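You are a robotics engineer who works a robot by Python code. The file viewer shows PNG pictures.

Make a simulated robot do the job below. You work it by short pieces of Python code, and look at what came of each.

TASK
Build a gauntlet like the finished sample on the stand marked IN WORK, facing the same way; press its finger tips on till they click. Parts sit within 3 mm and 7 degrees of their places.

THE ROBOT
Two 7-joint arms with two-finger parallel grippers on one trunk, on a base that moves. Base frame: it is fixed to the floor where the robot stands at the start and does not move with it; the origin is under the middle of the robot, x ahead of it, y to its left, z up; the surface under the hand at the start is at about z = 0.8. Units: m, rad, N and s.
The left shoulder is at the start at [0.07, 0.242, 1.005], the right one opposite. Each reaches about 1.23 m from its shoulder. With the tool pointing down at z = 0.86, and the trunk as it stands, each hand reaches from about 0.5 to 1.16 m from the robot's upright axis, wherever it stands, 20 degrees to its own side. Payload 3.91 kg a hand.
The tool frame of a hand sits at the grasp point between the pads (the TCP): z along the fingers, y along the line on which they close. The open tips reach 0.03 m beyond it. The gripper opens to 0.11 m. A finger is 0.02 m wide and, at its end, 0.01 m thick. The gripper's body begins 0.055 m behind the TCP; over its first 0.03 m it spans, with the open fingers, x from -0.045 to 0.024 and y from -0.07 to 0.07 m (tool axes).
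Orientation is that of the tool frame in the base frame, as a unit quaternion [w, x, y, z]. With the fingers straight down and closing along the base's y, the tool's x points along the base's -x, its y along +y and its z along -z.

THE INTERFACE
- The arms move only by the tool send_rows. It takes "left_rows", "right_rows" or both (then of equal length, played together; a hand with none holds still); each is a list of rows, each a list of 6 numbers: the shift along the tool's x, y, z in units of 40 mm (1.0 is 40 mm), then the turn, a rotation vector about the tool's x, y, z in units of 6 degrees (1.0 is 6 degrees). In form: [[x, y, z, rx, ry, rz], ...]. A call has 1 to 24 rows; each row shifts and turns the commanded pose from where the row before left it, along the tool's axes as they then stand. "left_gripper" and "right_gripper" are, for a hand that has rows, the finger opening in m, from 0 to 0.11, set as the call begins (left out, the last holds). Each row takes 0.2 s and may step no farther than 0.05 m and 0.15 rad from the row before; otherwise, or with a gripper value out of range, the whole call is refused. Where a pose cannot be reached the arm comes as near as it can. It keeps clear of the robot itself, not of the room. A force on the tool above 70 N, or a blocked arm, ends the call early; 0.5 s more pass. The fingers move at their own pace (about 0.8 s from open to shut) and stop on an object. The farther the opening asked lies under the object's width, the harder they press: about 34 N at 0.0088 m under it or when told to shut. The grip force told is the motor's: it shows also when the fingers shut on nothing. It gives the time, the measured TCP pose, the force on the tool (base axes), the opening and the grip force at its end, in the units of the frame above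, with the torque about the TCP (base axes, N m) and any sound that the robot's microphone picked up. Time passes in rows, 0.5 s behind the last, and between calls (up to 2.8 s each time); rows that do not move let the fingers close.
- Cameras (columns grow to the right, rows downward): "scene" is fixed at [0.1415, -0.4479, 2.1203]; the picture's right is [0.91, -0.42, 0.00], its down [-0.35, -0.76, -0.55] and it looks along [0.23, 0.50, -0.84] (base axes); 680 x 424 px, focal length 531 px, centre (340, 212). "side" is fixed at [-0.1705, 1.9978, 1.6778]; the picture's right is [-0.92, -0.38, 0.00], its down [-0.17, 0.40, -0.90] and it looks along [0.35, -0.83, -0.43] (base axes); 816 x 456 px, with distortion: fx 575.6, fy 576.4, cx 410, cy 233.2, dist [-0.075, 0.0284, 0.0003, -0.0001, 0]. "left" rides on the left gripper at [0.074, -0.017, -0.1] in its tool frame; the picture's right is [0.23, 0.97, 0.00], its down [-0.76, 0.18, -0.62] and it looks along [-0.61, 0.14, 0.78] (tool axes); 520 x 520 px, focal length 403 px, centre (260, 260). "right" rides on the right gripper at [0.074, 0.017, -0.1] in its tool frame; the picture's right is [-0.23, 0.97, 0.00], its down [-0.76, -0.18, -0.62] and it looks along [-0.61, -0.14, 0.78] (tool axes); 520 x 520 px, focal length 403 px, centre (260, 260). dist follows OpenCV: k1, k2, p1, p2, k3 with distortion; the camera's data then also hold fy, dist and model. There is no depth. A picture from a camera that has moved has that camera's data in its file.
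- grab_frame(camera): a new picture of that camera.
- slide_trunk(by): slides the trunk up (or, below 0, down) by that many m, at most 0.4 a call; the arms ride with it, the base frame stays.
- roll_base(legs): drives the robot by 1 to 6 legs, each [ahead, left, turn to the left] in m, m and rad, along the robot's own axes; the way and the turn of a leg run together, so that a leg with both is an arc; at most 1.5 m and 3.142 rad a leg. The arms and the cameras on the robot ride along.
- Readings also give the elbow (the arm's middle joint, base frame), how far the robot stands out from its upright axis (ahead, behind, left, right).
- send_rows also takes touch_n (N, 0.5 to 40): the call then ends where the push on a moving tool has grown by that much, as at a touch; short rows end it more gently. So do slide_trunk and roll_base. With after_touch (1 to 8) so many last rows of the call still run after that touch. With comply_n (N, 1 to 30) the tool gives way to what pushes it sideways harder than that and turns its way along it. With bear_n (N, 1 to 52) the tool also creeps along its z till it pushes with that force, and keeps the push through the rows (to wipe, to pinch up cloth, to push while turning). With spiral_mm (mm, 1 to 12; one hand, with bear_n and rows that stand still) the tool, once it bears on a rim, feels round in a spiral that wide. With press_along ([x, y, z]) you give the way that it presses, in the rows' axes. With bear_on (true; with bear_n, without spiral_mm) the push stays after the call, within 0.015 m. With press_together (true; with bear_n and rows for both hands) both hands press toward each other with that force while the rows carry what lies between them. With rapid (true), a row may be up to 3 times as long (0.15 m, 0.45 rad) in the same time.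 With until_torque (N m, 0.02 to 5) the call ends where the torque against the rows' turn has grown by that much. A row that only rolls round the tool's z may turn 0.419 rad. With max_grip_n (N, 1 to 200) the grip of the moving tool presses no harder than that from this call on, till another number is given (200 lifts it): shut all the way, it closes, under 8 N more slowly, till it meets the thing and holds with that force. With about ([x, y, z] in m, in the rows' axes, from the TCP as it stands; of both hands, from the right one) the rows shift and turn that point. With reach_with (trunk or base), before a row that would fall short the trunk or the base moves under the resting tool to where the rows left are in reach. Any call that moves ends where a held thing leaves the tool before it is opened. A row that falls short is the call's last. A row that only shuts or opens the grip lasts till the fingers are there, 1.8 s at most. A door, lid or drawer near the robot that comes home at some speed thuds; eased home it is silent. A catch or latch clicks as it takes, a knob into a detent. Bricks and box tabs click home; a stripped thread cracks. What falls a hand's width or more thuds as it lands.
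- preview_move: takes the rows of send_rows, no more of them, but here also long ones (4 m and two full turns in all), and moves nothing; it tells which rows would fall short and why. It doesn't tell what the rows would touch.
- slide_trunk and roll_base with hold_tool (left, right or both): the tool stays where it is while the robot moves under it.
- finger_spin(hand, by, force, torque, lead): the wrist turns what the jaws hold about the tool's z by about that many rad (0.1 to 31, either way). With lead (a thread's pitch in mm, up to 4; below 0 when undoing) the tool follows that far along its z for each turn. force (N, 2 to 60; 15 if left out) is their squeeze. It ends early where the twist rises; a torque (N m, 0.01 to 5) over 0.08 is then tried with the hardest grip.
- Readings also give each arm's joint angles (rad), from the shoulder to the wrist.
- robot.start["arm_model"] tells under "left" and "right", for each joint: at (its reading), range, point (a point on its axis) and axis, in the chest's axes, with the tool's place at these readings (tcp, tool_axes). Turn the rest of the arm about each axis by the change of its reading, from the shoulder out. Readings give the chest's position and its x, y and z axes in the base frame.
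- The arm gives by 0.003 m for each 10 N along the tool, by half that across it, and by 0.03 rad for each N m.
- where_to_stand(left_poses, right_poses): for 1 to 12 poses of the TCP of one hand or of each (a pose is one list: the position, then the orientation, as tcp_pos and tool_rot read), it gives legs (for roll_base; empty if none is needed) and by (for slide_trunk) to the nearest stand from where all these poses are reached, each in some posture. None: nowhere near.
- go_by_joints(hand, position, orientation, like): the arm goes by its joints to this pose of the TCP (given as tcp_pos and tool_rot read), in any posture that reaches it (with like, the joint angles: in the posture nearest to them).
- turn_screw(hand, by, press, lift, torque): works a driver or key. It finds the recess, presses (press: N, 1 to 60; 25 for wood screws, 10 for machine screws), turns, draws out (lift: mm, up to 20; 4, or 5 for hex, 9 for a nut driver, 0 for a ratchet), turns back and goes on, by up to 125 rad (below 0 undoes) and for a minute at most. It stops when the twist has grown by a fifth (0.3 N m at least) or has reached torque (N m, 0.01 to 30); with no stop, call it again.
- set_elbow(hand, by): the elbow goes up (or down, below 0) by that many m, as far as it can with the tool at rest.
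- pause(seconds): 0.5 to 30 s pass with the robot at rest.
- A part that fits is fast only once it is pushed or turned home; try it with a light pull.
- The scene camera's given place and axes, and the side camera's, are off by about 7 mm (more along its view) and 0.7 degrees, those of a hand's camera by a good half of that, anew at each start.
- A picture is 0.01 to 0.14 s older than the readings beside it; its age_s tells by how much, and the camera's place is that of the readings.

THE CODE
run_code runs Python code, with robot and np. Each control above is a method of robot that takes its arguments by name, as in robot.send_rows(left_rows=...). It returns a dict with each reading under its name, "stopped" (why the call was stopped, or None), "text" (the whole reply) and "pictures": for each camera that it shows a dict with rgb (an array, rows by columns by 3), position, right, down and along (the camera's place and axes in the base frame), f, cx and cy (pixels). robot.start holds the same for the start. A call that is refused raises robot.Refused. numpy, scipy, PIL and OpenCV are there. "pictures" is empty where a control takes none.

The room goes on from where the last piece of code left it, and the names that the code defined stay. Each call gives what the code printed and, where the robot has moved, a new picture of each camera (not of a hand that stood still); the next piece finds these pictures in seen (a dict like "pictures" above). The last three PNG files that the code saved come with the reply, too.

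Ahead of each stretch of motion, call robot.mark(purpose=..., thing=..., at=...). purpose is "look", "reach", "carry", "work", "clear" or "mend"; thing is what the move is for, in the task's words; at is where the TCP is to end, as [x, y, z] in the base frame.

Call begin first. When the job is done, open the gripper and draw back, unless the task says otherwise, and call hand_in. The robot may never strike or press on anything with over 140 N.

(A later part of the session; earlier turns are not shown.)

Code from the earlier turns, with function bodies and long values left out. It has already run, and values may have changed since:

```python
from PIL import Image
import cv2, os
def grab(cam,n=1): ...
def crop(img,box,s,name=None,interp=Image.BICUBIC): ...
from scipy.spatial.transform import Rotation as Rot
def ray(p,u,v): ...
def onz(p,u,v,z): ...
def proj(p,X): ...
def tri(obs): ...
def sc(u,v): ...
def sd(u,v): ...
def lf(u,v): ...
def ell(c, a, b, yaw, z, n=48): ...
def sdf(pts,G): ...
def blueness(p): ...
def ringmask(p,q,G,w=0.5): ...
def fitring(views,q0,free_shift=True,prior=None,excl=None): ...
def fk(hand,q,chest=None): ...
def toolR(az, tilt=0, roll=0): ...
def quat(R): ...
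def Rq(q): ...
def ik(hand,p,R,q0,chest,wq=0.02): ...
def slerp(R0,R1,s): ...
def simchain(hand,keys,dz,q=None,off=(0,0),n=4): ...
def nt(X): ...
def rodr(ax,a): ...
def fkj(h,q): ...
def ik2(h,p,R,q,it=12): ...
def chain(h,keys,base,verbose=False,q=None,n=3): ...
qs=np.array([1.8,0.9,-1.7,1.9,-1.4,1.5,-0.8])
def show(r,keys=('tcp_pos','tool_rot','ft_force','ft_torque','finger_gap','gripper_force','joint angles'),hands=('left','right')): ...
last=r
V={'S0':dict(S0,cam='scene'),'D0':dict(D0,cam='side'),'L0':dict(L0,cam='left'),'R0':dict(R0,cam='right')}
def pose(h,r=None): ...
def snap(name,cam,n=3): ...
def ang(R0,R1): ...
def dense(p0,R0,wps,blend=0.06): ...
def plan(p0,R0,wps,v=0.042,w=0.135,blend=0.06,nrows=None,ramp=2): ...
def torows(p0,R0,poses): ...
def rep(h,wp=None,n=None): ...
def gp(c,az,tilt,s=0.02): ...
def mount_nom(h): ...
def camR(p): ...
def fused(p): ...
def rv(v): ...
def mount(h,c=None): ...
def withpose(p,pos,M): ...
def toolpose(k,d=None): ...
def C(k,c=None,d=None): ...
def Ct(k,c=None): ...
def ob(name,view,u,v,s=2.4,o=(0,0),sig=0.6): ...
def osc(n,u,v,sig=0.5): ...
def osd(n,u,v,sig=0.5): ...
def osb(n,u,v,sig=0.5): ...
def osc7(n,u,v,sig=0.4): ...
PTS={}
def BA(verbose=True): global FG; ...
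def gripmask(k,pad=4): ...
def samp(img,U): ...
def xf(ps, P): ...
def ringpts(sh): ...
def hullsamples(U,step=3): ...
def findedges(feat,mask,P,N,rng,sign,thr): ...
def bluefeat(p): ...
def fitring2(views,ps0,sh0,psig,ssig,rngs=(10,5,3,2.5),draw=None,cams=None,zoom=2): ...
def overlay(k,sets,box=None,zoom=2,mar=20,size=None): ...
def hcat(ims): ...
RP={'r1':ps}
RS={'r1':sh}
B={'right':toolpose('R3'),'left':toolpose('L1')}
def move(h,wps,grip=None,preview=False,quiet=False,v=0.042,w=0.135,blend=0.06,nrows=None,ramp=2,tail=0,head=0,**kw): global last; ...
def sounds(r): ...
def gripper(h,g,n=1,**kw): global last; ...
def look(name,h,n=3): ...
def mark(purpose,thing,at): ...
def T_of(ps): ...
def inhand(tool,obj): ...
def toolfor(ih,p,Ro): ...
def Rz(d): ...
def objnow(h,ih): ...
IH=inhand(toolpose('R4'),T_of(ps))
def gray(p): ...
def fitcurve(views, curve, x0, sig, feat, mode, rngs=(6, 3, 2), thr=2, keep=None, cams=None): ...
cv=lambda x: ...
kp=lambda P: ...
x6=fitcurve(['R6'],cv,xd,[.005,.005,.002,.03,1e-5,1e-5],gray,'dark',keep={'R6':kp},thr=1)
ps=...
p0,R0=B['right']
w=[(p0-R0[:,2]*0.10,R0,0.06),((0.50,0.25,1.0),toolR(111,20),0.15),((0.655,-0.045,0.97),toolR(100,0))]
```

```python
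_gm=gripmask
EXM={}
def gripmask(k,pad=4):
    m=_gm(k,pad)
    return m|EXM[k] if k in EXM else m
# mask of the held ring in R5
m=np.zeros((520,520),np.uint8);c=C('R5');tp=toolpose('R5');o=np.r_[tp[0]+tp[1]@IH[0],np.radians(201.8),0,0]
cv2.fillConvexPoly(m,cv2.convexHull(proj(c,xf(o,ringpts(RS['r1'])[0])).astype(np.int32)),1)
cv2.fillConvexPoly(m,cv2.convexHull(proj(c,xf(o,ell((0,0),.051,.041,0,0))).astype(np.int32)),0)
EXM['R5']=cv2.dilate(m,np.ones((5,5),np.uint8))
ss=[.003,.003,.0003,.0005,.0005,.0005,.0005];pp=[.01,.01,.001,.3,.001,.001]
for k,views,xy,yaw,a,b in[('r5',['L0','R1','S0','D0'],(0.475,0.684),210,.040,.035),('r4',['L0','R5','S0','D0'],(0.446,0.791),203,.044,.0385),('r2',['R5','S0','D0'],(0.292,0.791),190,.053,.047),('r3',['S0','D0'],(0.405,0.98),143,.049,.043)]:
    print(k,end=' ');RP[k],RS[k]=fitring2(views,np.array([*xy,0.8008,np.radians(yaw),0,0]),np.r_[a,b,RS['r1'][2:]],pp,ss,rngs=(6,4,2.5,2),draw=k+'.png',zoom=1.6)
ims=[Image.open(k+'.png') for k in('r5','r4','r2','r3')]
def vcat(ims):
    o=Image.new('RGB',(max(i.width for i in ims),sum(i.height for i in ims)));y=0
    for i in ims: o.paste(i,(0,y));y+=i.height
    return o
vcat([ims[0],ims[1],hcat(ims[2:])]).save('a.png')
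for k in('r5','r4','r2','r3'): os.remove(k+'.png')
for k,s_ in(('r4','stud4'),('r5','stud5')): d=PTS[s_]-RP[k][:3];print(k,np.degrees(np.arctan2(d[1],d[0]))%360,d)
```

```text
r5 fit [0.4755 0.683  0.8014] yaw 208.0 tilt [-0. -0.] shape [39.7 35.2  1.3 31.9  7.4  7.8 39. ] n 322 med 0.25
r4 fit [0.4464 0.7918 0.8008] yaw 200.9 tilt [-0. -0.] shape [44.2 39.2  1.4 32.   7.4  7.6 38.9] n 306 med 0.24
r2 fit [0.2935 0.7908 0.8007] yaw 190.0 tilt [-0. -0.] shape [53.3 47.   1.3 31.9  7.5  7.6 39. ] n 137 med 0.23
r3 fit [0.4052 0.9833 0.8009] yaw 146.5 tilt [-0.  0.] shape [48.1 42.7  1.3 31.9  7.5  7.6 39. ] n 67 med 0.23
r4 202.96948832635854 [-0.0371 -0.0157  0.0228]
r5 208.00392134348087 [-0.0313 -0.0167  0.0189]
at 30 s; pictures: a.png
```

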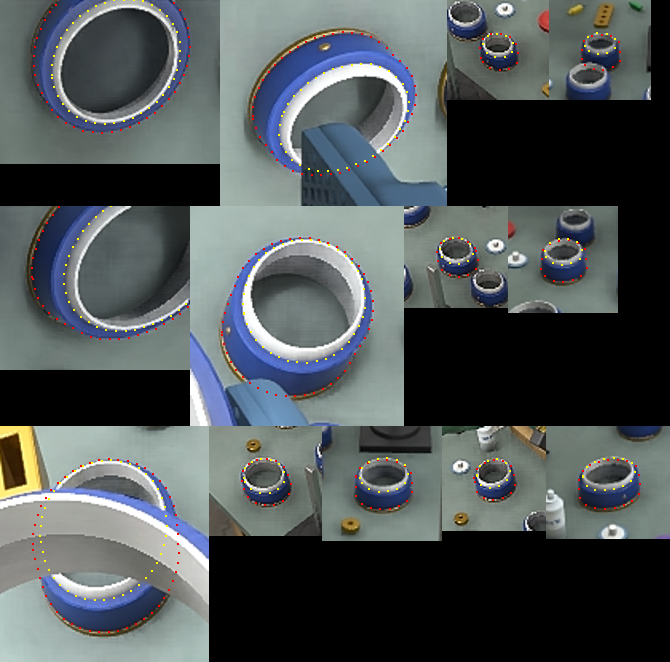

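```python
for i,k in enumerate(['r2','r3','r4','r5']): RS[k]=np.r_[0.0577-0.0045*(i+1),0.051-0.00395*(i+1),RS['r1'][2:]]
def chestnow(): return np.array(last['chest position']),np.array(last['chest axes']).T
pg,Rg=gp([0.2935,0.7908,0.8225],280,50)
ph=pg+[0,0,0.12]
cp,cR=chestnow();q=qs.copy()
for i in range(4): q,e,P=ik2('left',cR.T@(ph-cp),cR.T@Rg,q,12)
print(q,e,cR@P[3]+cp)
q0=np.array(last['left_joint angles'])
for s in np.linspace(0,1,11):
    p,R,J,P=fkj('left',q0+(q-q0)*s);print((cR@p+cp).round(3),(cR@R[:,2]).round(2),'elbow',(cR@P[3]+cp).round(2),'cam',(cR@(p+R@[.074,0,-.1])+cp).round(2))
qL=q
```

```text
[ 1.5293  1.1684 -1.3881  1.671  -0.7449  1.419  -1.2464] 7.723118393150058e-12 [-0.2282  0.9878  1.0053]
[-0.024  0.941  1.115] [ 0.  0. -1.] elbow [-0.51  0.9   1.2 ] cam [-0.09  0.92  1.21]
[0.029 1.017 1.096] [ 0.33  0.2  -0.92] elbow [-0.52  0.92  1.16] cam [-0.07  0.98  1.16]
[0.081 1.081 1.098] [ 0.59  0.38 -0.72] elbow [-0.51  0.93  1.12] cam [-0.04  1.05  1.12]
[0.131 1.118 1.116] [ 0.78  0.46 -0.42] elbow [-0.5   0.95  1.08] cam [0.01 1.1  1.11]
[0.18  1.121 1.139] [ 0.91  0.41 -0.12] elbow [-0.47  0.96  1.04] cam [0.06 1.14 1.11]
[0.225 1.087 1.157] [0.97 0.21 0.14] elbow [-0.44  0.97  1.01] cam [0.11 1.14 1.13]
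[0.263 1.023 1.157] [ 0.96 -0.1   0.27] elbow [-0.4   0.98  0.99] cam [0.17 1.1  1.15]
[0.291 0.943 1.132] [ 0.86 -0.45  0.23] elbow [-0.36  0.99  0.98] cam [0.22 1.04 1.16]
[0.304 0.868 1.082] [ 0.68 -0.73  0.02] elbow [-0.32  0.99  0.98] cam [0.25 0.96 1.15]
[0.302 0.818 1.017] [ 0.43 -0.85 -0.3 ] elbow [-0.27  0.99  0.99] cam [0.28 0.89 1.12]
[0.291 0.806 0.955] [ 0.13 -0.75 -0.64] elbow [-0.23  0.99  1.01] cam [0.29 0.83 1.08]
at 30 s; pictures: none, as the robot has not moved
```

```python
mark('reach','second forearm ring',pg)
last=robot.go_by_joints(hand='left',position=[float(x) for x in ph],orientation=[float(x) for x in quat(Rg)],like=[float(x) for x in qL])
rep('left',(ph,Rg))
look('L2','left')
crop(V['L2'],(0,0,520,360),2,'a.png');
```

```text
left p=[0.2911 0.805  0.9551] F=[0.3, 0.2, -0.4] T=[0.0, -0.02, 0.01] gap=0.1098 gf=0.0 q=[ 1.49  1.18 -1.31  1.7  -0.76  1.43 -1.21] err=[ 0.2604 -0.8881 -0.2558] mm rot=[-0.15  0.07  0.35] rows=None stopped: None {}
at 36 s; pictures: scene, left, side, a.png
```

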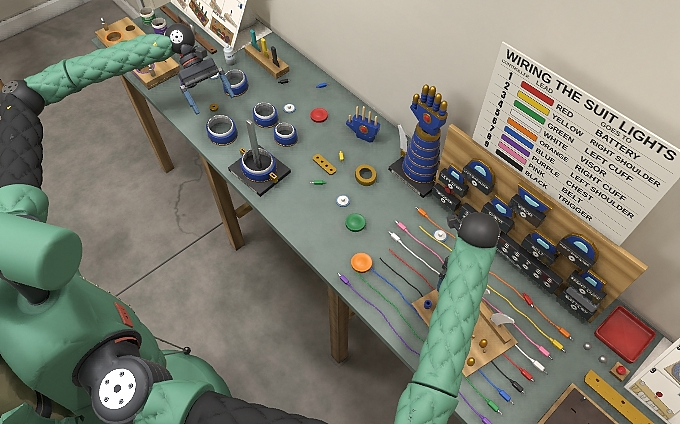

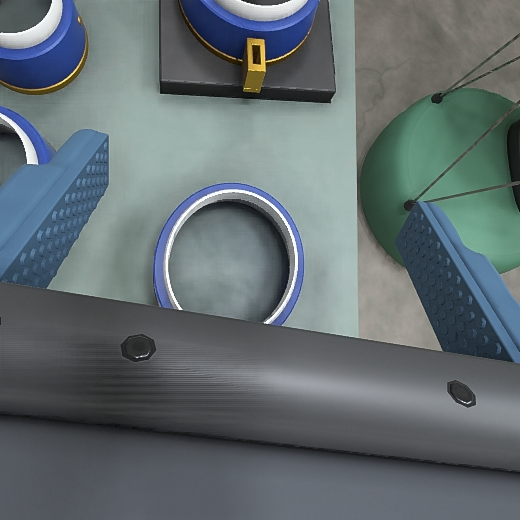

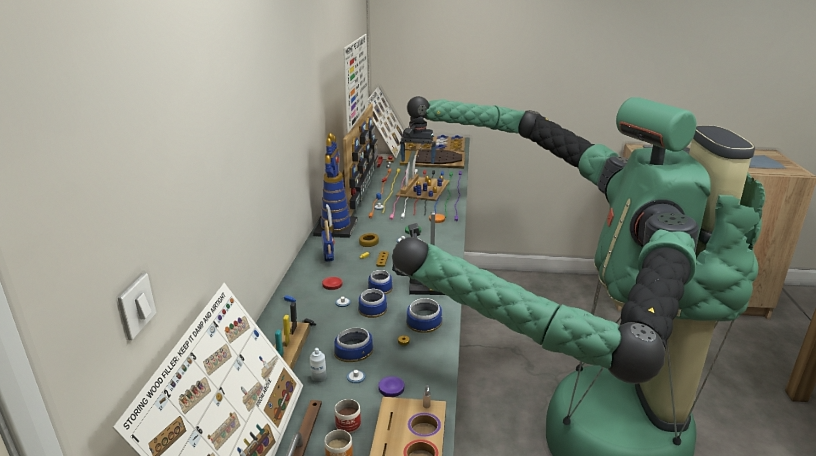

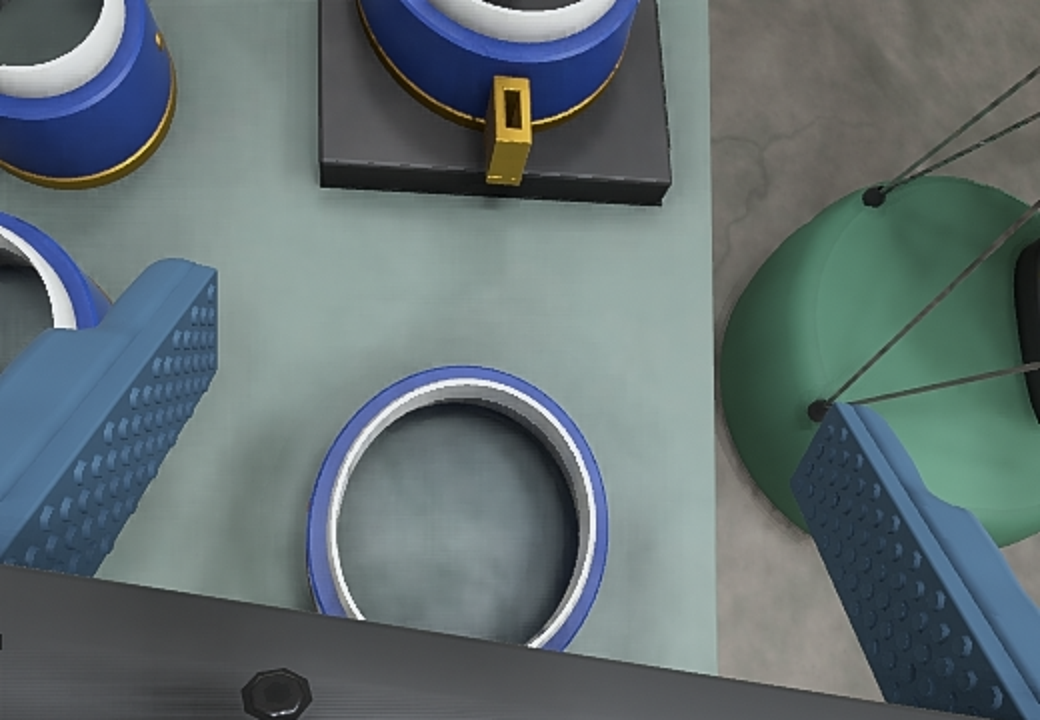

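```python
for n,a in dict(stD=(321,159),stA=(670,182),stud5=(159,40),sockL=(513,103)).items(): ob(n,'L2',*a,2)
ob('sockL','R9',806-578,68,1.7,(100,0));ob('stD','R9',1073-578,66,1.7,(100,0));ob('stD','R6',677,144,2.2,(80,0))
BA();B['left']=toolpose('L2');print(PTS['sockL'],PTS['stD'])
fx=[1e-5]*7
ps,_=fitring2(['L2'],RP['r2'],RS['r2'],[.01,.01,.001,.3,.001,.001],fx,rngs=(6,4,2.5));RP['r2']=ps
p1,_=fitring2(['L2'],RP['r1s'],RS['r1'],[.01,.01,.001,.01,.001,.001],fx,rngs=(6,4,2.5))
p1,_=fitring2(['L2'],RP['r5'],RS['r5'],[.01,.01,.001,.01,.001,.001],fx,rngs=(6,4,2.5))
```

```text
left [-3.2 -1.  -0. ] [ 0.01 -0.34 -0.06] +- [0.7 0.5 0.8] [0.14 0.16 0.11]
right [ 1.7 -0.3  0.7] [ 0.28 -0.38  0.2 ] +- [0.7 0.5 0.8] [0.14 0.15 0.1 ]
scene [4.5 0.7 1. ] [ 0.36  0.11 -0.49] +- [5.1 3.7 4.4] [0.17 0.2  0.1 ]
side [ 1.3 -1.4 -2.4] [-0.24  0.15  0.27] +- [4.3 4.7 5.6] [0.17 0.25 0.13]
FG [0.0095 0.0294 0.0004] cost 24.723058484848217
R2 rms 0.2 [-0.2  0.1  0.3] []
R3 rms 0.28 [-0.1 -0.2 -0.1] []
S0 rms 0.24  []
D0 rms 0.25  []
R4 rms 0.19 [ 0.4  0.4 -0.2] []
R1 rms 0.15 [-0.7 -0.4  1. ] []
L0 rms 0.14 [ 0.   0.1 -0.1] []
R5 rms 0.07 [ 0.  -0.3 -0.1] []
L2 rms 0.15 [ 0.3  0.3 -0.1] []
R9 rms 0.13 [ 0.1 -0.2  0.1] []
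R6 rms 0.11 [-0.4 -0.2 -0.1] []
L1 rms 0.42 [0.2 0.7 0.2] []
('R3', -1, 1) [-0.1885 -0.8308]
[0.3256 0.6554 0.8427] [0.3821 0.6829 0.8126]
fit [0.2929 0.7923 0.8021] yaw 189.0 tilt [-0.  0.] shape [53.2 47.1  1.3 32.   7.5  7.6 39. ] n 224 med 0.24
fit [0.3495 0.5915 0.816 ] yaw 201.9 tilt [-0.1 -0.2] shape [57.7 51.   1.3 32.   7.5  7.6 39. ] n 95 med 0.24
fit [0.475  0.6852 0.8013] yaw 208.0 tilt [ 0. -0.] shape [39.7 35.2  1.3 32.   7.5  7.6 39. ] n 80 med 0.25
at 36 s; pictures: none, as the robot has not moved
```

```python
NL=[2]
def lookL():
    NL[0]+=1;k='L%d'%NL[0];look(k,'left');return k
def grasp_ring(key,name,az,tilt,open_=None,s=0.02,zc=0.8225):
    global IH
    pg,Rg=gp([RP[key][0],RP[key][1],zc],az,tilt,s)
    mark('reach',name,pg)
    move('left',[(pg+[0,0,0.045],Rg,0.02),(pg,Rg)],v=0.022,grip=open_)
    assert not last['stopped'] and np.linalg.norm(last['left_ft_force'])<4
    gripper('left',0.0,max_grip_n=20)
    k=lookL()
    ps,_=fitring2([k],RP[key],RS[key],[.005,.005,.002,.1,.005,.005],fx,rngs=(10,5,3,2.5),draw='a.png',zoom=1.6)
    IH=inhand(toolpose(k),T_of(ps));print(IH[0]);return k
grasp_ring('r2','second forearm ring',279,50)
```

```text
left p=[0.2921 0.8086 0.8351] F=[-0.1, 0.4, 0.7] T=[-0.02, 0.02, 0.03] gap=0.1098 gf=0.1 q=[ 1.34  1.18 -1.35  1.7  -0.81  1.34 -1.36] err=[ 1.5776  1.2139 -0.2558] mm rot=[-0.01  0.05 -0.07] rows=8 stopped: None {}
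left p=[0.292  0.8091 0.835 ] F=[0.4, -0.5, 1.1] T=[0.05, -0.04, -0.04] gap=0.0941 gf=18.6 q=[ 1.34  1.18 -1.35  1.7  -0.81  1.34 -1.36] err=[ 1.4776  1.7139 -0.3558] mm rot=[-0.01  0.05 -0.07] rows=None stopped: None {'left_mean force': [-0.06, 0.08, 0.26], 'right_mean force': [0.08, -0.03, -0.08]}
fit [0.2938 0.7923 0.8013] yaw 187.7 tilt [0.2 0. ] shape [53.2 47.1  1.3 32.   7.5  7.6 39. ] n 281 med 0.25
[-0.0149 -0.      0.0341]
at 40 s; pictures: scene, left, side, a.png
```

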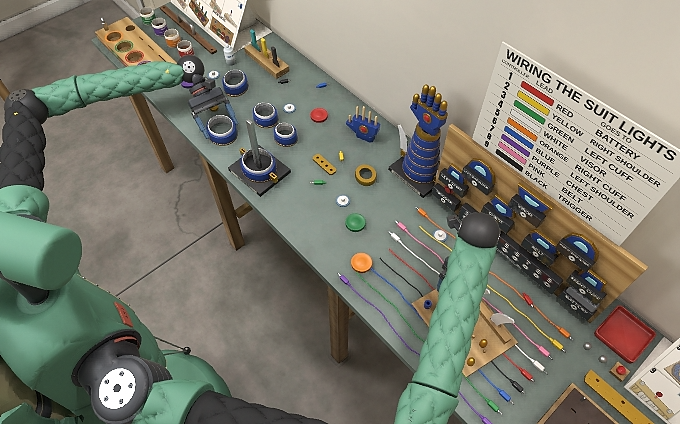

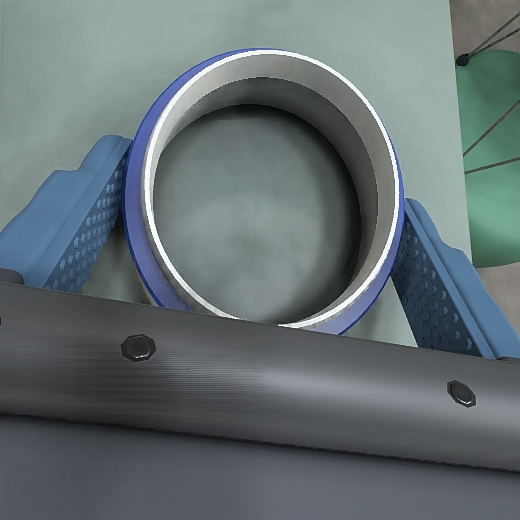

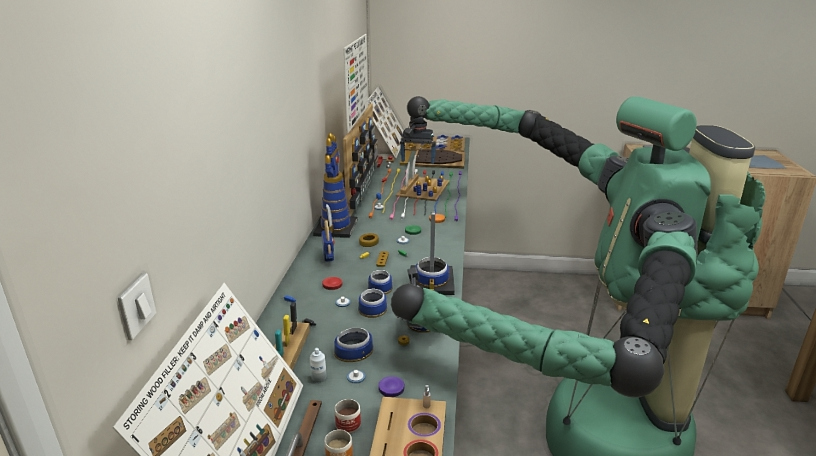

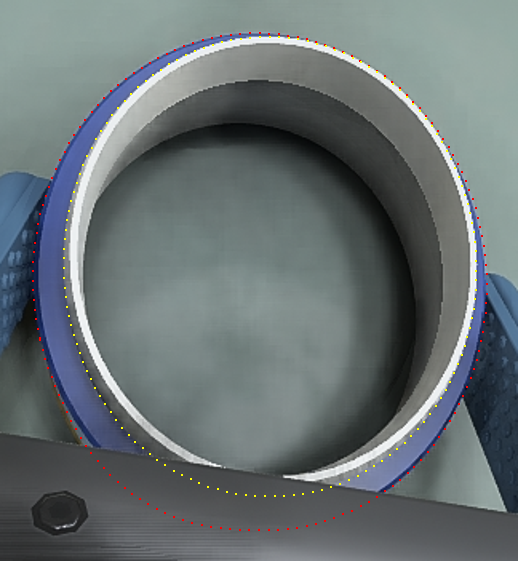

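```python
SC=np.array([0.3495,0.5913,0.8157]);SY=21.9
def carry_ring(name,zs,via=None,hov=0.021):
    o=objnow('left',IH);Rf=Rz(SY+180)
    v_=via if via is not None else o[0][:2]+(SC[:2]-o[0][:2])*0.2
    w=[(*toolfor(IH,o[0]+[0,0,0.06],o[1]),0.04),(*toolfor(IH,[*v_,1.055],slerp(o[1],Rf,0.6)),0.08),(*toolfor(IH,[SC[0],SC[1],1.055],Rf),0.025),toolfor(IH,[SC[0],SC[1],zs+hov],Rf)]
    p0,R0=B['left'];ps=plan(p0,R0,w,0.034);k=int(np.ceil(len(ps)/24));sub=ps[k-1::k]
    t=robot.preview_move(left_rows=torows(p0,R0,sub))['text'];print(len(ps),t);assert 'every row' in t
    mark('carry',name,toolfor(IH,[SC[0],SC[1],zs],Rf)[0])
    move('left',w,v=0.034)
    return lookL()
k=carry_ring('second forearm ring',SC[2]+0.032)
crop(V[k],(80,0,460,360),2.4,'a.png');
```

```text
20 every row is in reach
left p=[0.3428 0.6047 0.9026] F=[-0.3, -0.1, -0.7] T=[0.01, -0.03, 0.02] gap=0.0941 gf=19.3 q=[ 1.48  1.03 -1.4   1.97 -1.04  0.96 -0.74] err=[-0.1541 -1.9047  0.5811] mm rot=[ 0.03 -0.02 -0.41] rows=20 stopped: None {}
at 44 s; pictures: scene, left, side, a.png
```

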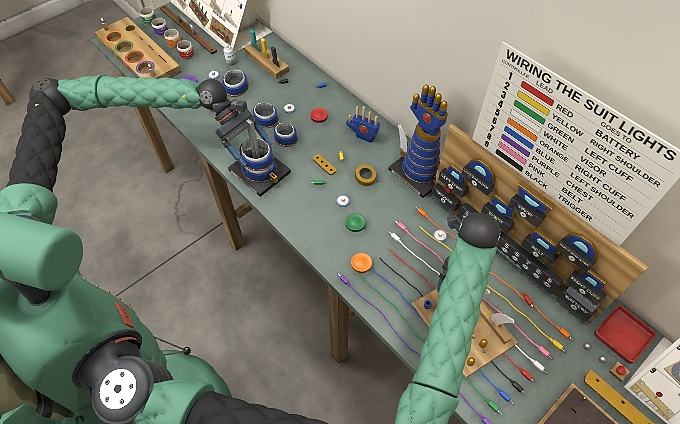

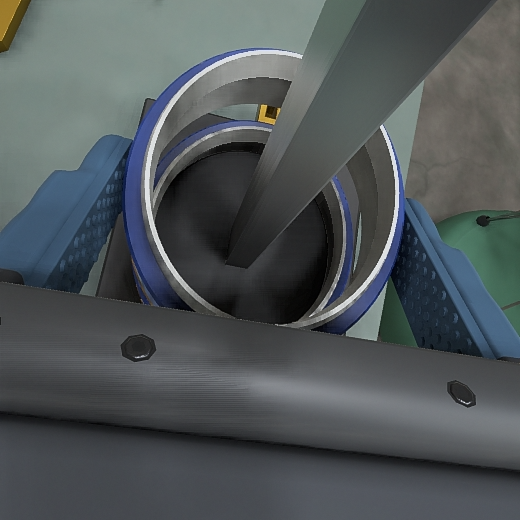

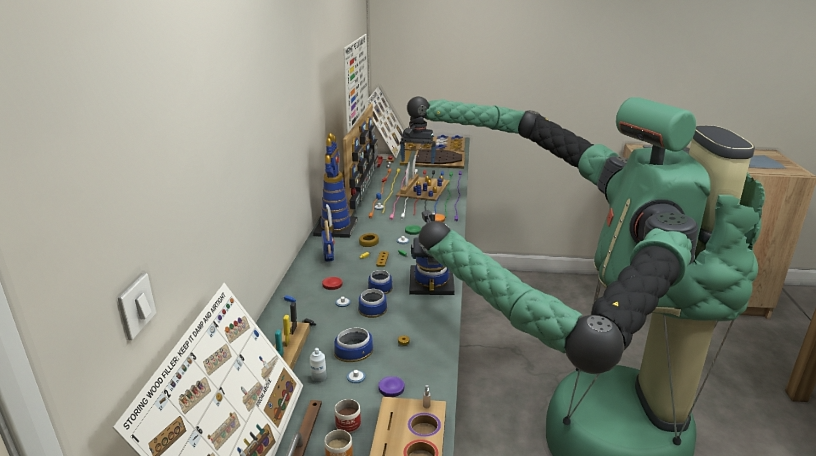

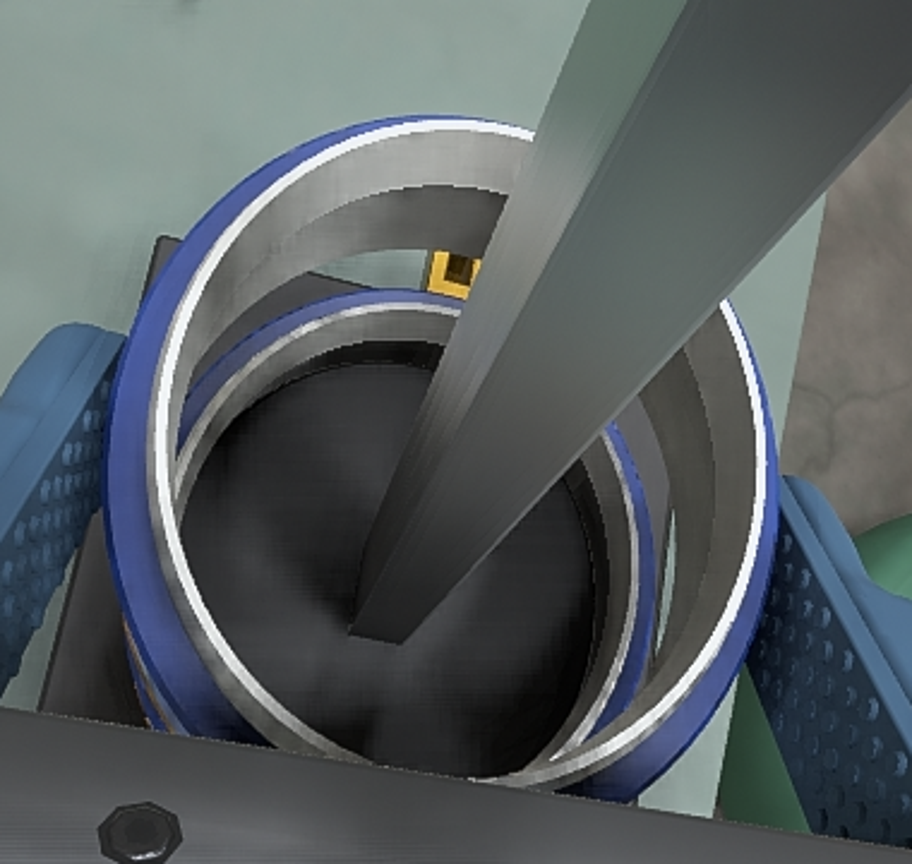

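```python
def fillp(U):
    m=np.zeros((520,520),np.uint8);cv2.fillConvexPoly(m,cv2.convexHull(np.clip(U,-3000,3000).astype(np.int32)),1);return m
def postmask(k):
    c=C(k);zt=min(1.023,c['position'][2]-0.03)
    P=np.array([[x,y,z] for x in(-.0075,.0075) for y in(-.012,.012) for z in(0.818,zt)])@Rz(SY).T+[SC[0],SC[1],0]
    return fillp(proj(c,P))
def align_ring(k,key,lower,zl,draw='a.png'):
    global IH
    c=C(k);tp=toolpose(k);EXM[k]=postmask(k)
    o=(tp[0]+tp[1]@IH[0],tp[1]@IH[1]);e=Rot.from_matrix(o[1]@Rz(SY+180).T).as_rotvec()
    ph,_=fitring2([k],np.r_[o[0],np.radians(SY+180)+e[2],e[0],e[1]],RS[key],[.002,.002,.001,.02,.005,.005],fx,rngs=(5,3,2.5))
    print('held shift',(ph[:3]-o[0])*1e3,np.degrees(ph[3]-np.radians(SY+180)-e[2]))
    a,b=RS[key][:2]
    op=fillp(proj(c,xf(ph,ell((0,0),a-.0095,b-.0095,0,0.039))))&fillp(proj(c,xf(ph,ell((0,0),a-.0035,b-.0035,0,0))))
    EXM[k]=cv2.dilate((1-op)|postmask(k),np.ones((3,3),np.uint8))
    pl,_=fitring2([k],np.r_[SC[:2],zl,np.radians(SY+180),0,0],RS[lower],[.005,.005,.0007,.01,.001,.001],fx,rngs=(6,4,2.5),draw=draw,zoom=2)
    print('offset held-lower (mm)',(o[0]-pl[:3])*1e3);return pl
def seat_ring(pl,zs,touch=4):
    Rf=Rz(SY+180)
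    move('left',[(*toolfor(IH,[pl[0],pl[1],zs+0.012],Rf),0.002),toolfor(IH,[pl[0],pl[1],zs-0.003],Rf)],v=0.004,touch_n=touch)
    k=lookL();print('ring now',objnow('left',IH)[0],'expected',zs);return k
pl=align_ring(k,'r2','r1',SC[2])
```

```text
fit [0.3487 0.5892 0.8691] yaw 201.4 tilt [ 0.1 -0.1] shape [53.2 47.1  1.3 32.   7.5  7.6 39. ] n 278 med 0.25
held shift [ 0.0052 -0.0001  0.0033] -0.04180202497372085
fit [0.348  0.5908 0.8158] yaw 201.8 tilt [-0. -0.] shape [57.7 51.   1.3 32.   7.5  7.6 39. ] n 151 med 0.23
offset held-lower (mm) [ 0.6967 -1.5299 53.2054]
at 44 s; pictures: a.png
```

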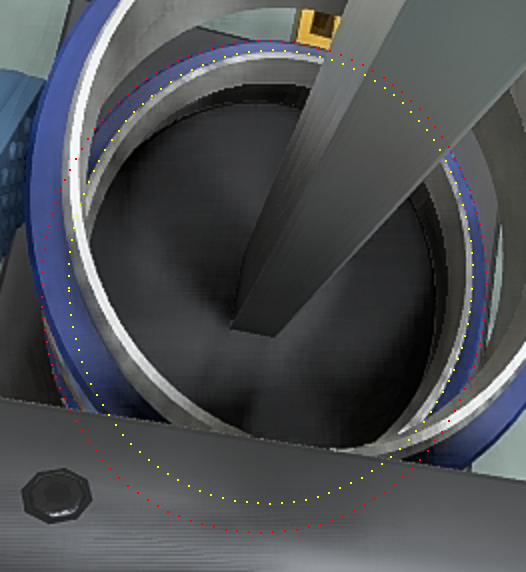

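```python
k=seat_ring(pl,SC[2]+0.032)
snap('Dx','side',2);snap('Sx','scene',2)
hcat([crop(V[k],(80,0,460,360),1.5),crop(V['Sx'],(225,120,295,200),6)]).save('a.png');
```

```text
left p=[0.3412 0.6073 0.8836] F=[0.0, -0.9, 1.2] T=[-0.06, -0.05, 0.0] gap=0.0941 gf=19.2 q=[ 1.48  1.04 -1.44  1.97 -1.04  0.93 -0.76] err=[-0.2541  1.2384  5.5811] mm rot=[ 0.07 -0.06  0.07] rows=9 stopped: stopped in row 9 (left hand): the force on the tool changed by as much as was asked; the commanded pose now lies on the row's line, as far along as the tool got {'stopped in row 9 (left hand)': "the force on the tool changed by as much as was asked; the commanded pose now lies on the row's line, as far along as the tool got"}
ring now [0.3477 0.5918 0.8503] expected 0.8477
at 46 s; pictures: scene, left, side, a.png
```

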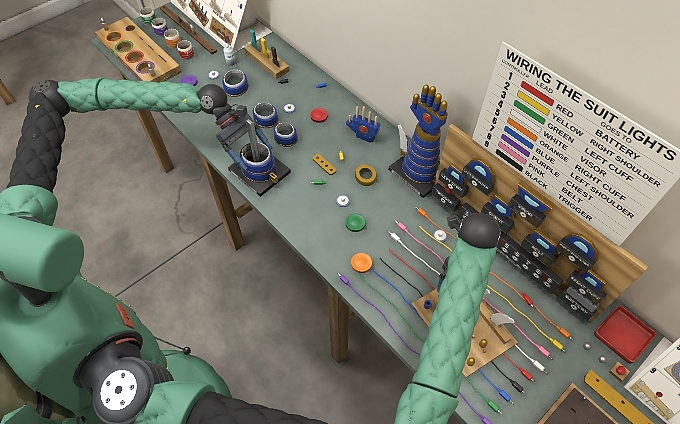

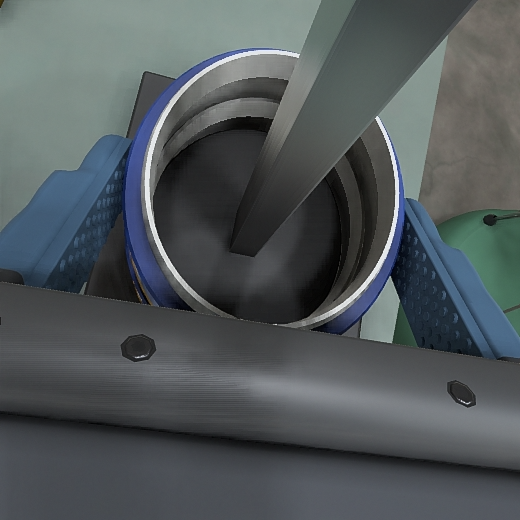

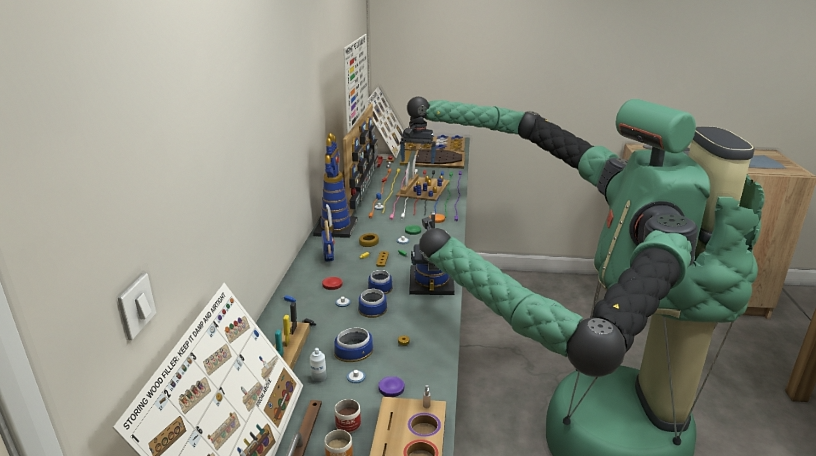

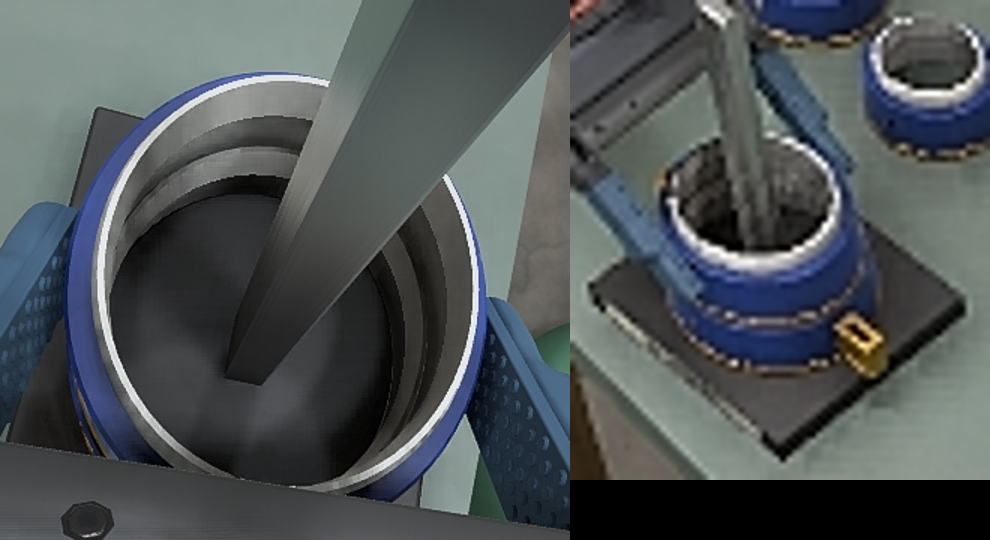

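```python
c=C('S0');studs=[(310,893),(328,824),(348,752),(370,680),(391,604)]
sm=PTS['smid'];print('sample mid tip',sm)
sa=np.radians(17.65);ns=np.array([np.cos(sa),np.sin(sa),0]);ts=np.array([-ns[1],ns[0],0])
cen=sm-ts*0.011
for i,(u,v) in enumerate(studs):
    o,d=ray(c,375+u/9,75+v/9);b=0.051-0.00395*i
    P=cen-ns*b
    s=((P-o)[:2]@d[:2])/(d[:2]@d[:2]);X=o+d*s;print(i,X,((X-P)[:2]*1e3).round(1))
c=C('D0')
for i,v in enumerate([838,762,688,610,530]):
    P=cen+ts*(0.0577-0.0045*i)+ns*-0.02
    u=proj(c,[P[0],P[1],0.815+.034*i])[0,0];o,d=ray(c,u,125+v/8);s=((P-o)[:2]@d[:2])/(d[:2]@d[:2]);print(i,(o+d*s)[2])
```

```text
sample mid tip [0.7969 0.382  1.152 ]
0 [0.7513 0.3564 0.8365] [-0.3  0.3]
1 [0.7548 0.3577 0.8705] [-0.6  0.4]
2 [0.7587 0.3588 0.9049] [-0.5  0.4]
3 [0.763  0.3596 0.9381] [ 0.1 -0. ]
4 [0.7668 0.3608 0.972 ] [ 0.1 -0.1]
0 0.8202222196049296
1 0.8544966395532814
2 0.887458240219939
3 0.9219266704702046
4 0.9569317789801133
at 46 s; pictures: none, as the robot has not moved
```

```python
PITCH=0.034
def release_to(name,nextname,pnext,Rnext,back=0.08,via=None,open_=0.11,goal=None):
    p0,R0=B['left']
    mark('clear',name,p0-R0[:,2]*back)
    gripper('left',open_)
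    w=[(p0-R0[:,2]*back,R0,0.04)]+(via or [])+[(pnext,Rnext)]
    mark('reach',nextname,pnext if goal is None else goal)
    move('left',w)
    return lookL()
pg,Rg=gp([0.4052,0.9833,0.8225],326.5,50)
Rf=toolR(21.9,50);pf=gp([SC[0],SC[1],0.905],21.9,50)[0]
p0,R0=B['left']
move('left',[(p0-R0[:,2]*0.08,R0),(pg+[0,0,0.1],Rg),(pg,Rg),(pg+[0,0,0.2],Rg),(pf+[0,0,0.17],Rf),(pf,Rf)],preview=True,blend=0.001)
k=release_to('second forearm ring','third forearm ring',pg+[0,0,0.10],Rg,goal=pg)
ps,_=fitring2([k],RP['r3'],RS['r3'],[.01,.01,.001,.3,.001,.001],fx,rngs=(8,4,2.5),draw='a.png');RP['r3']=ps
```

```text
33 rows; every row is in reach
left p=[0.3405 0.606  0.883 ] F=[0.1, -0.3, 0.3] T=[0.02, 0.01, 0.03] gap=0.1099 gf=0.0 q=[ 1.48  1.04 -1.44  1.98 -1.04  0.93 -0.76] err=[-0.545  -1.0667 -0.6277] mm rot=[ 0.08 -0.1   0.27] rows=None stopped: None {'left_mean force': [0.54, 0.23, 0.98], 'right_mean force': [-0.03, -0.24, 0.26]}
left p=[0.3905 0.9912 0.933 ] F=[0.6, 0.9, 0.8] T=[-0.03, 0.02, -0.02] gap=0.1099 gf=0.1 q=[ 1.52  1.17 -1.39  1.44 -1.02  1.02 -0.79] err=[-1.9241 -0.5562 -2.3558] mm rot=[0.04 0.23 0.02] rows=12 stopped: None {}
fit [0.4046 0.9827 0.801 ] yaw 150.8 tilt [-0. -0.] shape [48.7 43.1  1.3 32.   7.5  7.6 39. ] n 254 med 0.25
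at 50 s; pictures: scene, left, side, a.png
```

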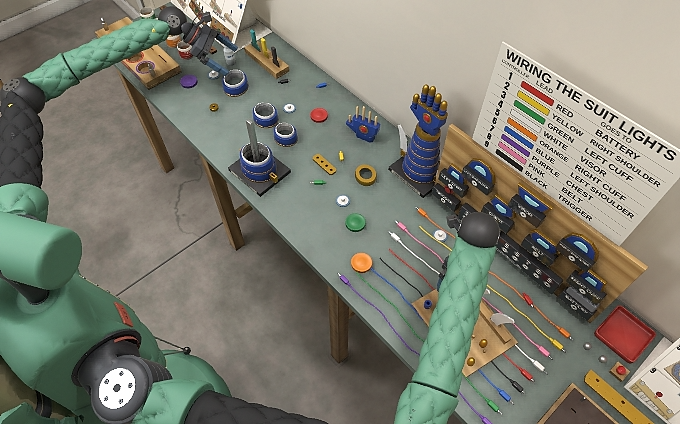

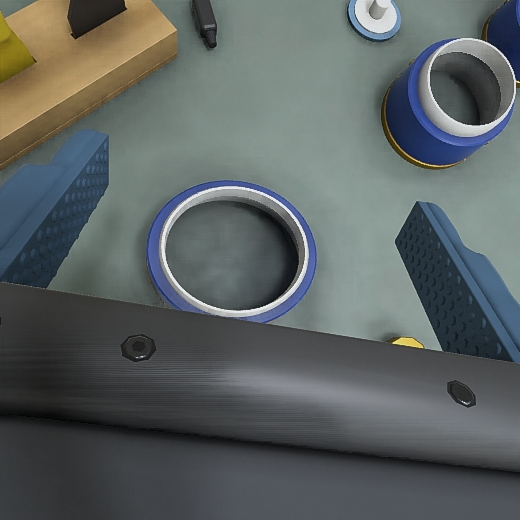

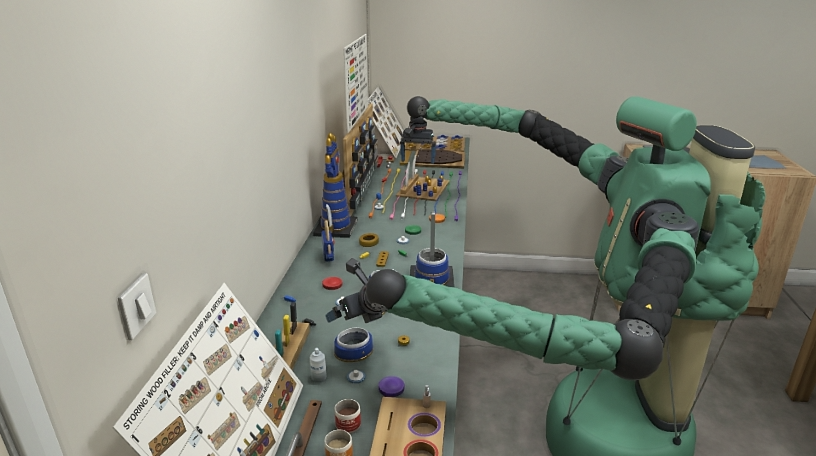

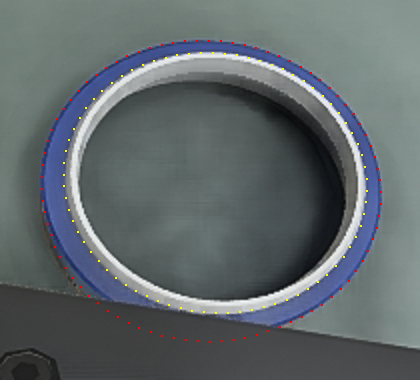

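```python
print('stud check',proj(C('D0'),RP['r3'][:3]+[0.043*np.cos(RP['r3'][3]),0.043*np.sin(RP['r3'][3]),0.02]),(325+345/9,260+830/9))
grasp_ring('r3','third forearm ring',330.8,50)
assert abs(last['left_finger_gap']-0.0974)<0.003
k=carry_ring('third forearm ring',SC[2]+2*PITCH,via=np.array([0.37,0.80]))
pl=align_ring(k,'r3','r2',SC[2]+PITCH)
```

```text
stud check [[363.6365 352.1468]] (363.3333333333333, 352.22222222222223)
left p=[0.3926 0.9901 0.8369] F=[0.0, 0.0, -0.2] T=[-0.05, 0.01, 0.02] gap=0.1099 gf=0.1 q=[ 1.4   1.18 -1.42  1.48 -1.06  0.86 -0.78] err=[ 1.3918 -0.1226  1.5442] mm rot=[-0.13  0.34  0.35] rows=7 stopped: None {}
left p=[0.3922 0.9901 0.8362] F=[0.7, 0.5, 1.6] T=[-0.01, -0.02, -0.02] gap=0.0981 gf=17.6 q=[ 1.4   1.18 -1.42  1.48 -1.06  0.85 -0.79] err=[ 0.9918 -0.1226  0.8442] mm rot=[-0.34 -0.02  0.29] rows=None stopped: None {'left_mean force': [-0.01, 0.0, 0.53], 'right_mean force': [-0.26, 0.21, 0.15]}
fit [0.4059 0.983  0.8015] yaw 153.7 tilt [ 0.9 -0.8] shape [48.7 43.1  1.3 32.   7.5  7.6 39. ] n 319 med 0.27
[-0.0166 -0.0003  0.0349]
22 every row is in reach
left p=[0.3361 0.5856 0.937 ] F=[-0.1, -0.3, -0.4] T=[-0.01, -0.03, -0.02] gap=0.0978 gf=17.0 q=[ 1.74  0.9  -1.63  2.3  -2.31  1.4   1.48] err=[ 1.8704 -0.9987 -2.8613] mm rot=[ 0.13  0.14 -0.39] rows=22 stopped: None {}
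fit [0.351  0.5899 0.9013] yaw 201.6 tilt [0.4 0.2] shape [48.7 43.1  1.3 32.   7.5  7.6 39. ] n 309 med 0.26
held shift [ 0.0059  0.0968 -0.1602] 0.05440911604924947
fit [0.3488 0.5912 0.8488] yaw 202.0 tilt [-0. -0.] shape [53.2 47.   1.3 32.   7.5  7.6 39. ] n 114 med 0.27
offset held-lower (mm) [ 2.1533 -1.4151 52.6781]
at 58 s; pictures: scene, left, side, a.png
```

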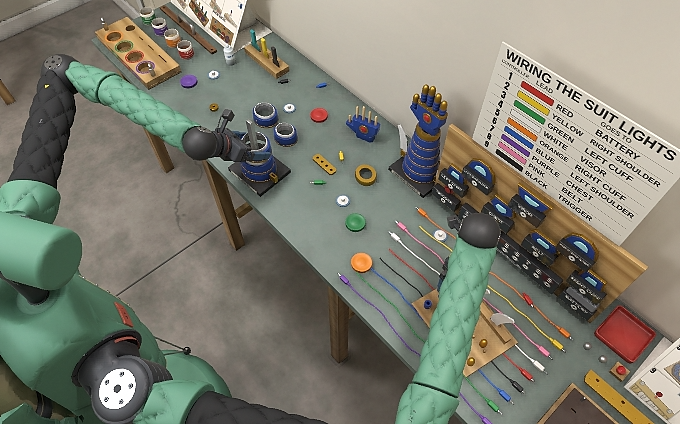

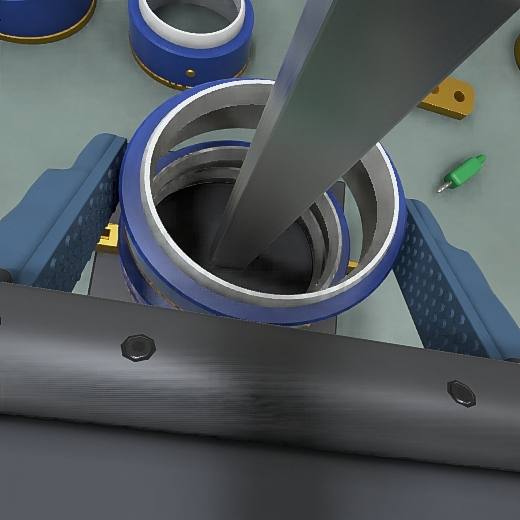

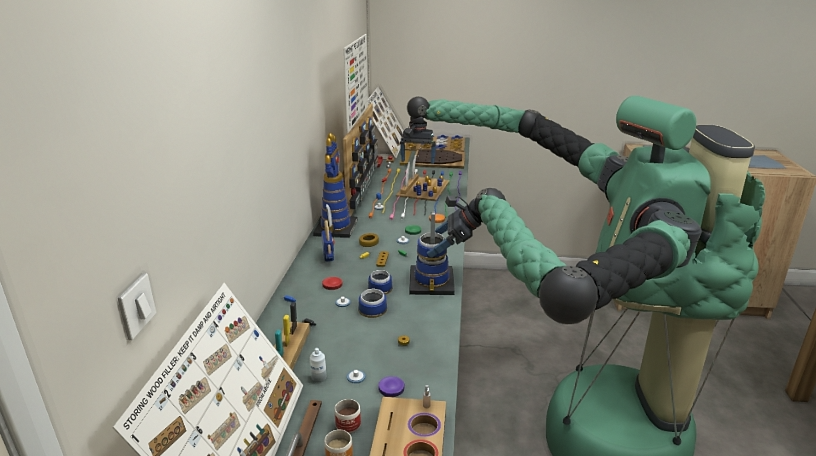

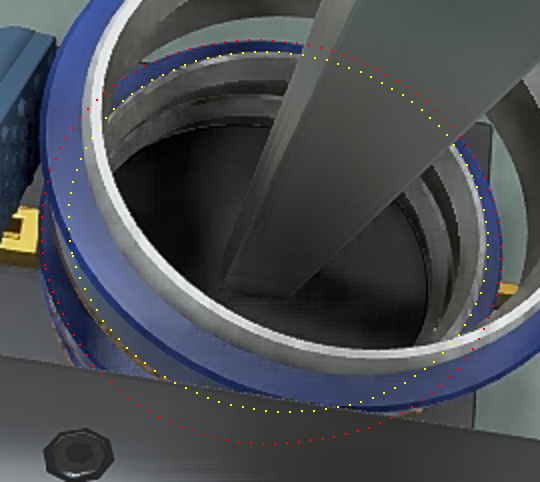

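```python
k=seat_ring(pl,SC[2]+2*PITCH)
crop(V[k],(80,30,460,360),1.8,'a.png');
```

```text
left p=[0.3336 0.5869 0.9208] F=[0.5, -0.1, 2.3] T=[0.09, -0.06, -0.03] gap=0.0978 gf=18.1 q=[ 1.71  0.9  -1.64  2.31 -2.35  1.4   1.5 ] err=[0.0399 0.4023 4.9387] mm rot=[ 0.05 -0.17  0.19] rows=8 stopped: stopped in row 8 (left hand): the force on the tool changed by as much as was asked; the commanded pose now lies on the row's line, as far along as the tool got {'stopped in row 8 (left hand)': "the force on the tool changed by as much as was asked; the commanded pose now lies on the row's line, as far along as the tool got"}
ring now [0.3485 0.5915 0.8863] expected 0.8836999999999999
at 60 s; pictures: scene, left, side, a.png
```

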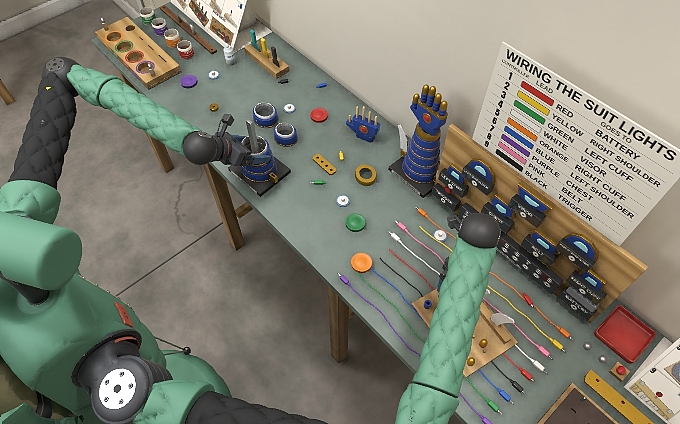

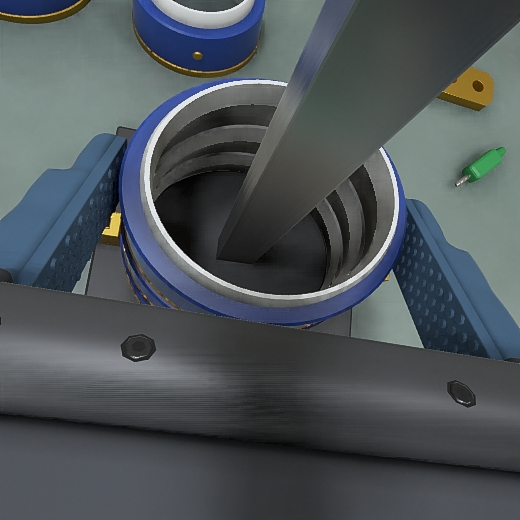

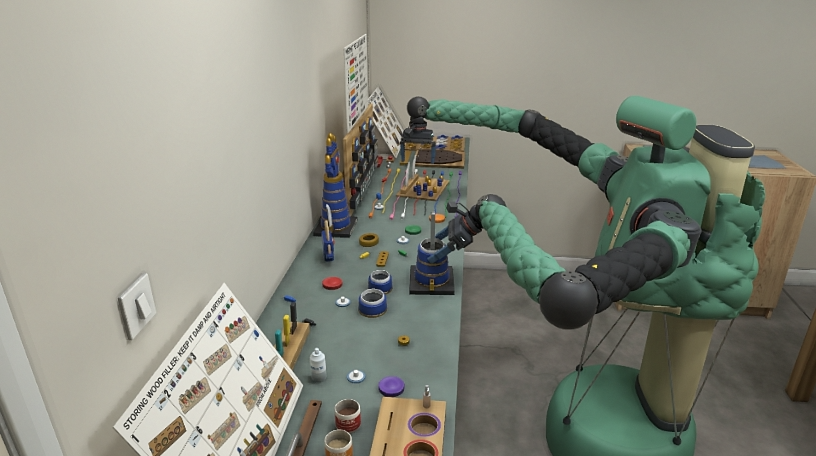

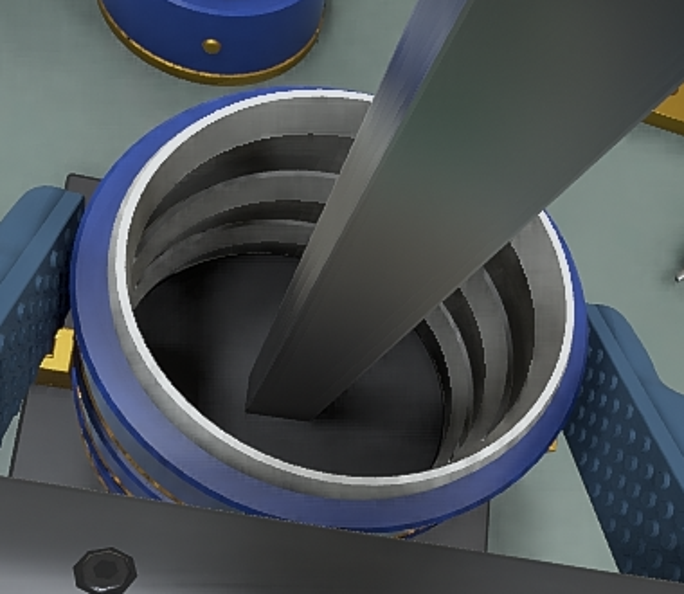

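```python
def release_check(name,key,zs,open_=0.11):
    p0,R0=B['left'];mark('clear',name,p0-R0[:,2]*0.08)
    o=objnow('left',IH)
    gripper('left',open_);k=lookL();EXM[k]=postmask(k)
    ps,_=fitring2([k],np.r_[o[0],np.radians(SY+180),0,0],RS[key],[.003,.003,.003,.1,.02,.02],fx,rngs=(8,4,2.5),draw='a.png');print('expected z',zs, 'rel',(ps[:3]-objnow('left',IH)[0])*1e3)
    RP[key+'s']=ps;return ps
release_check('third forearm ring','r3',SC[2]+2*PITCH)
```

```text
left p=[0.3341 0.5868 0.9203] F=[-0.6, 0.4, 0.0] T=[-0.02, 0.03, 0.01] gap=0.1099 gf=0.0 q=[ 1.71  0.9  -1.64  2.31 -2.35  1.4   1.5 ] err=[ 1.0088  0.1158 -1.0904] mm rot=[0.04 0.16 0.06] rows=None stopped: None {'left_mean force': [-0.07, -0.22, 0.5], 'right_mean force': [0.32, -0.07, -0.52]}
fit [0.348  0.5916 0.8848] yaw 202.6 tilt [1.3 0.1] shape [48.7 43.1  1.3 32.   7.5  7.6 39. ] n 362 med 0.28
expected z 0.8836999999999999 rel [-0.434  -0.0401 -0.2019]
at 60 s; pictures: scene, left, side, a.png
```

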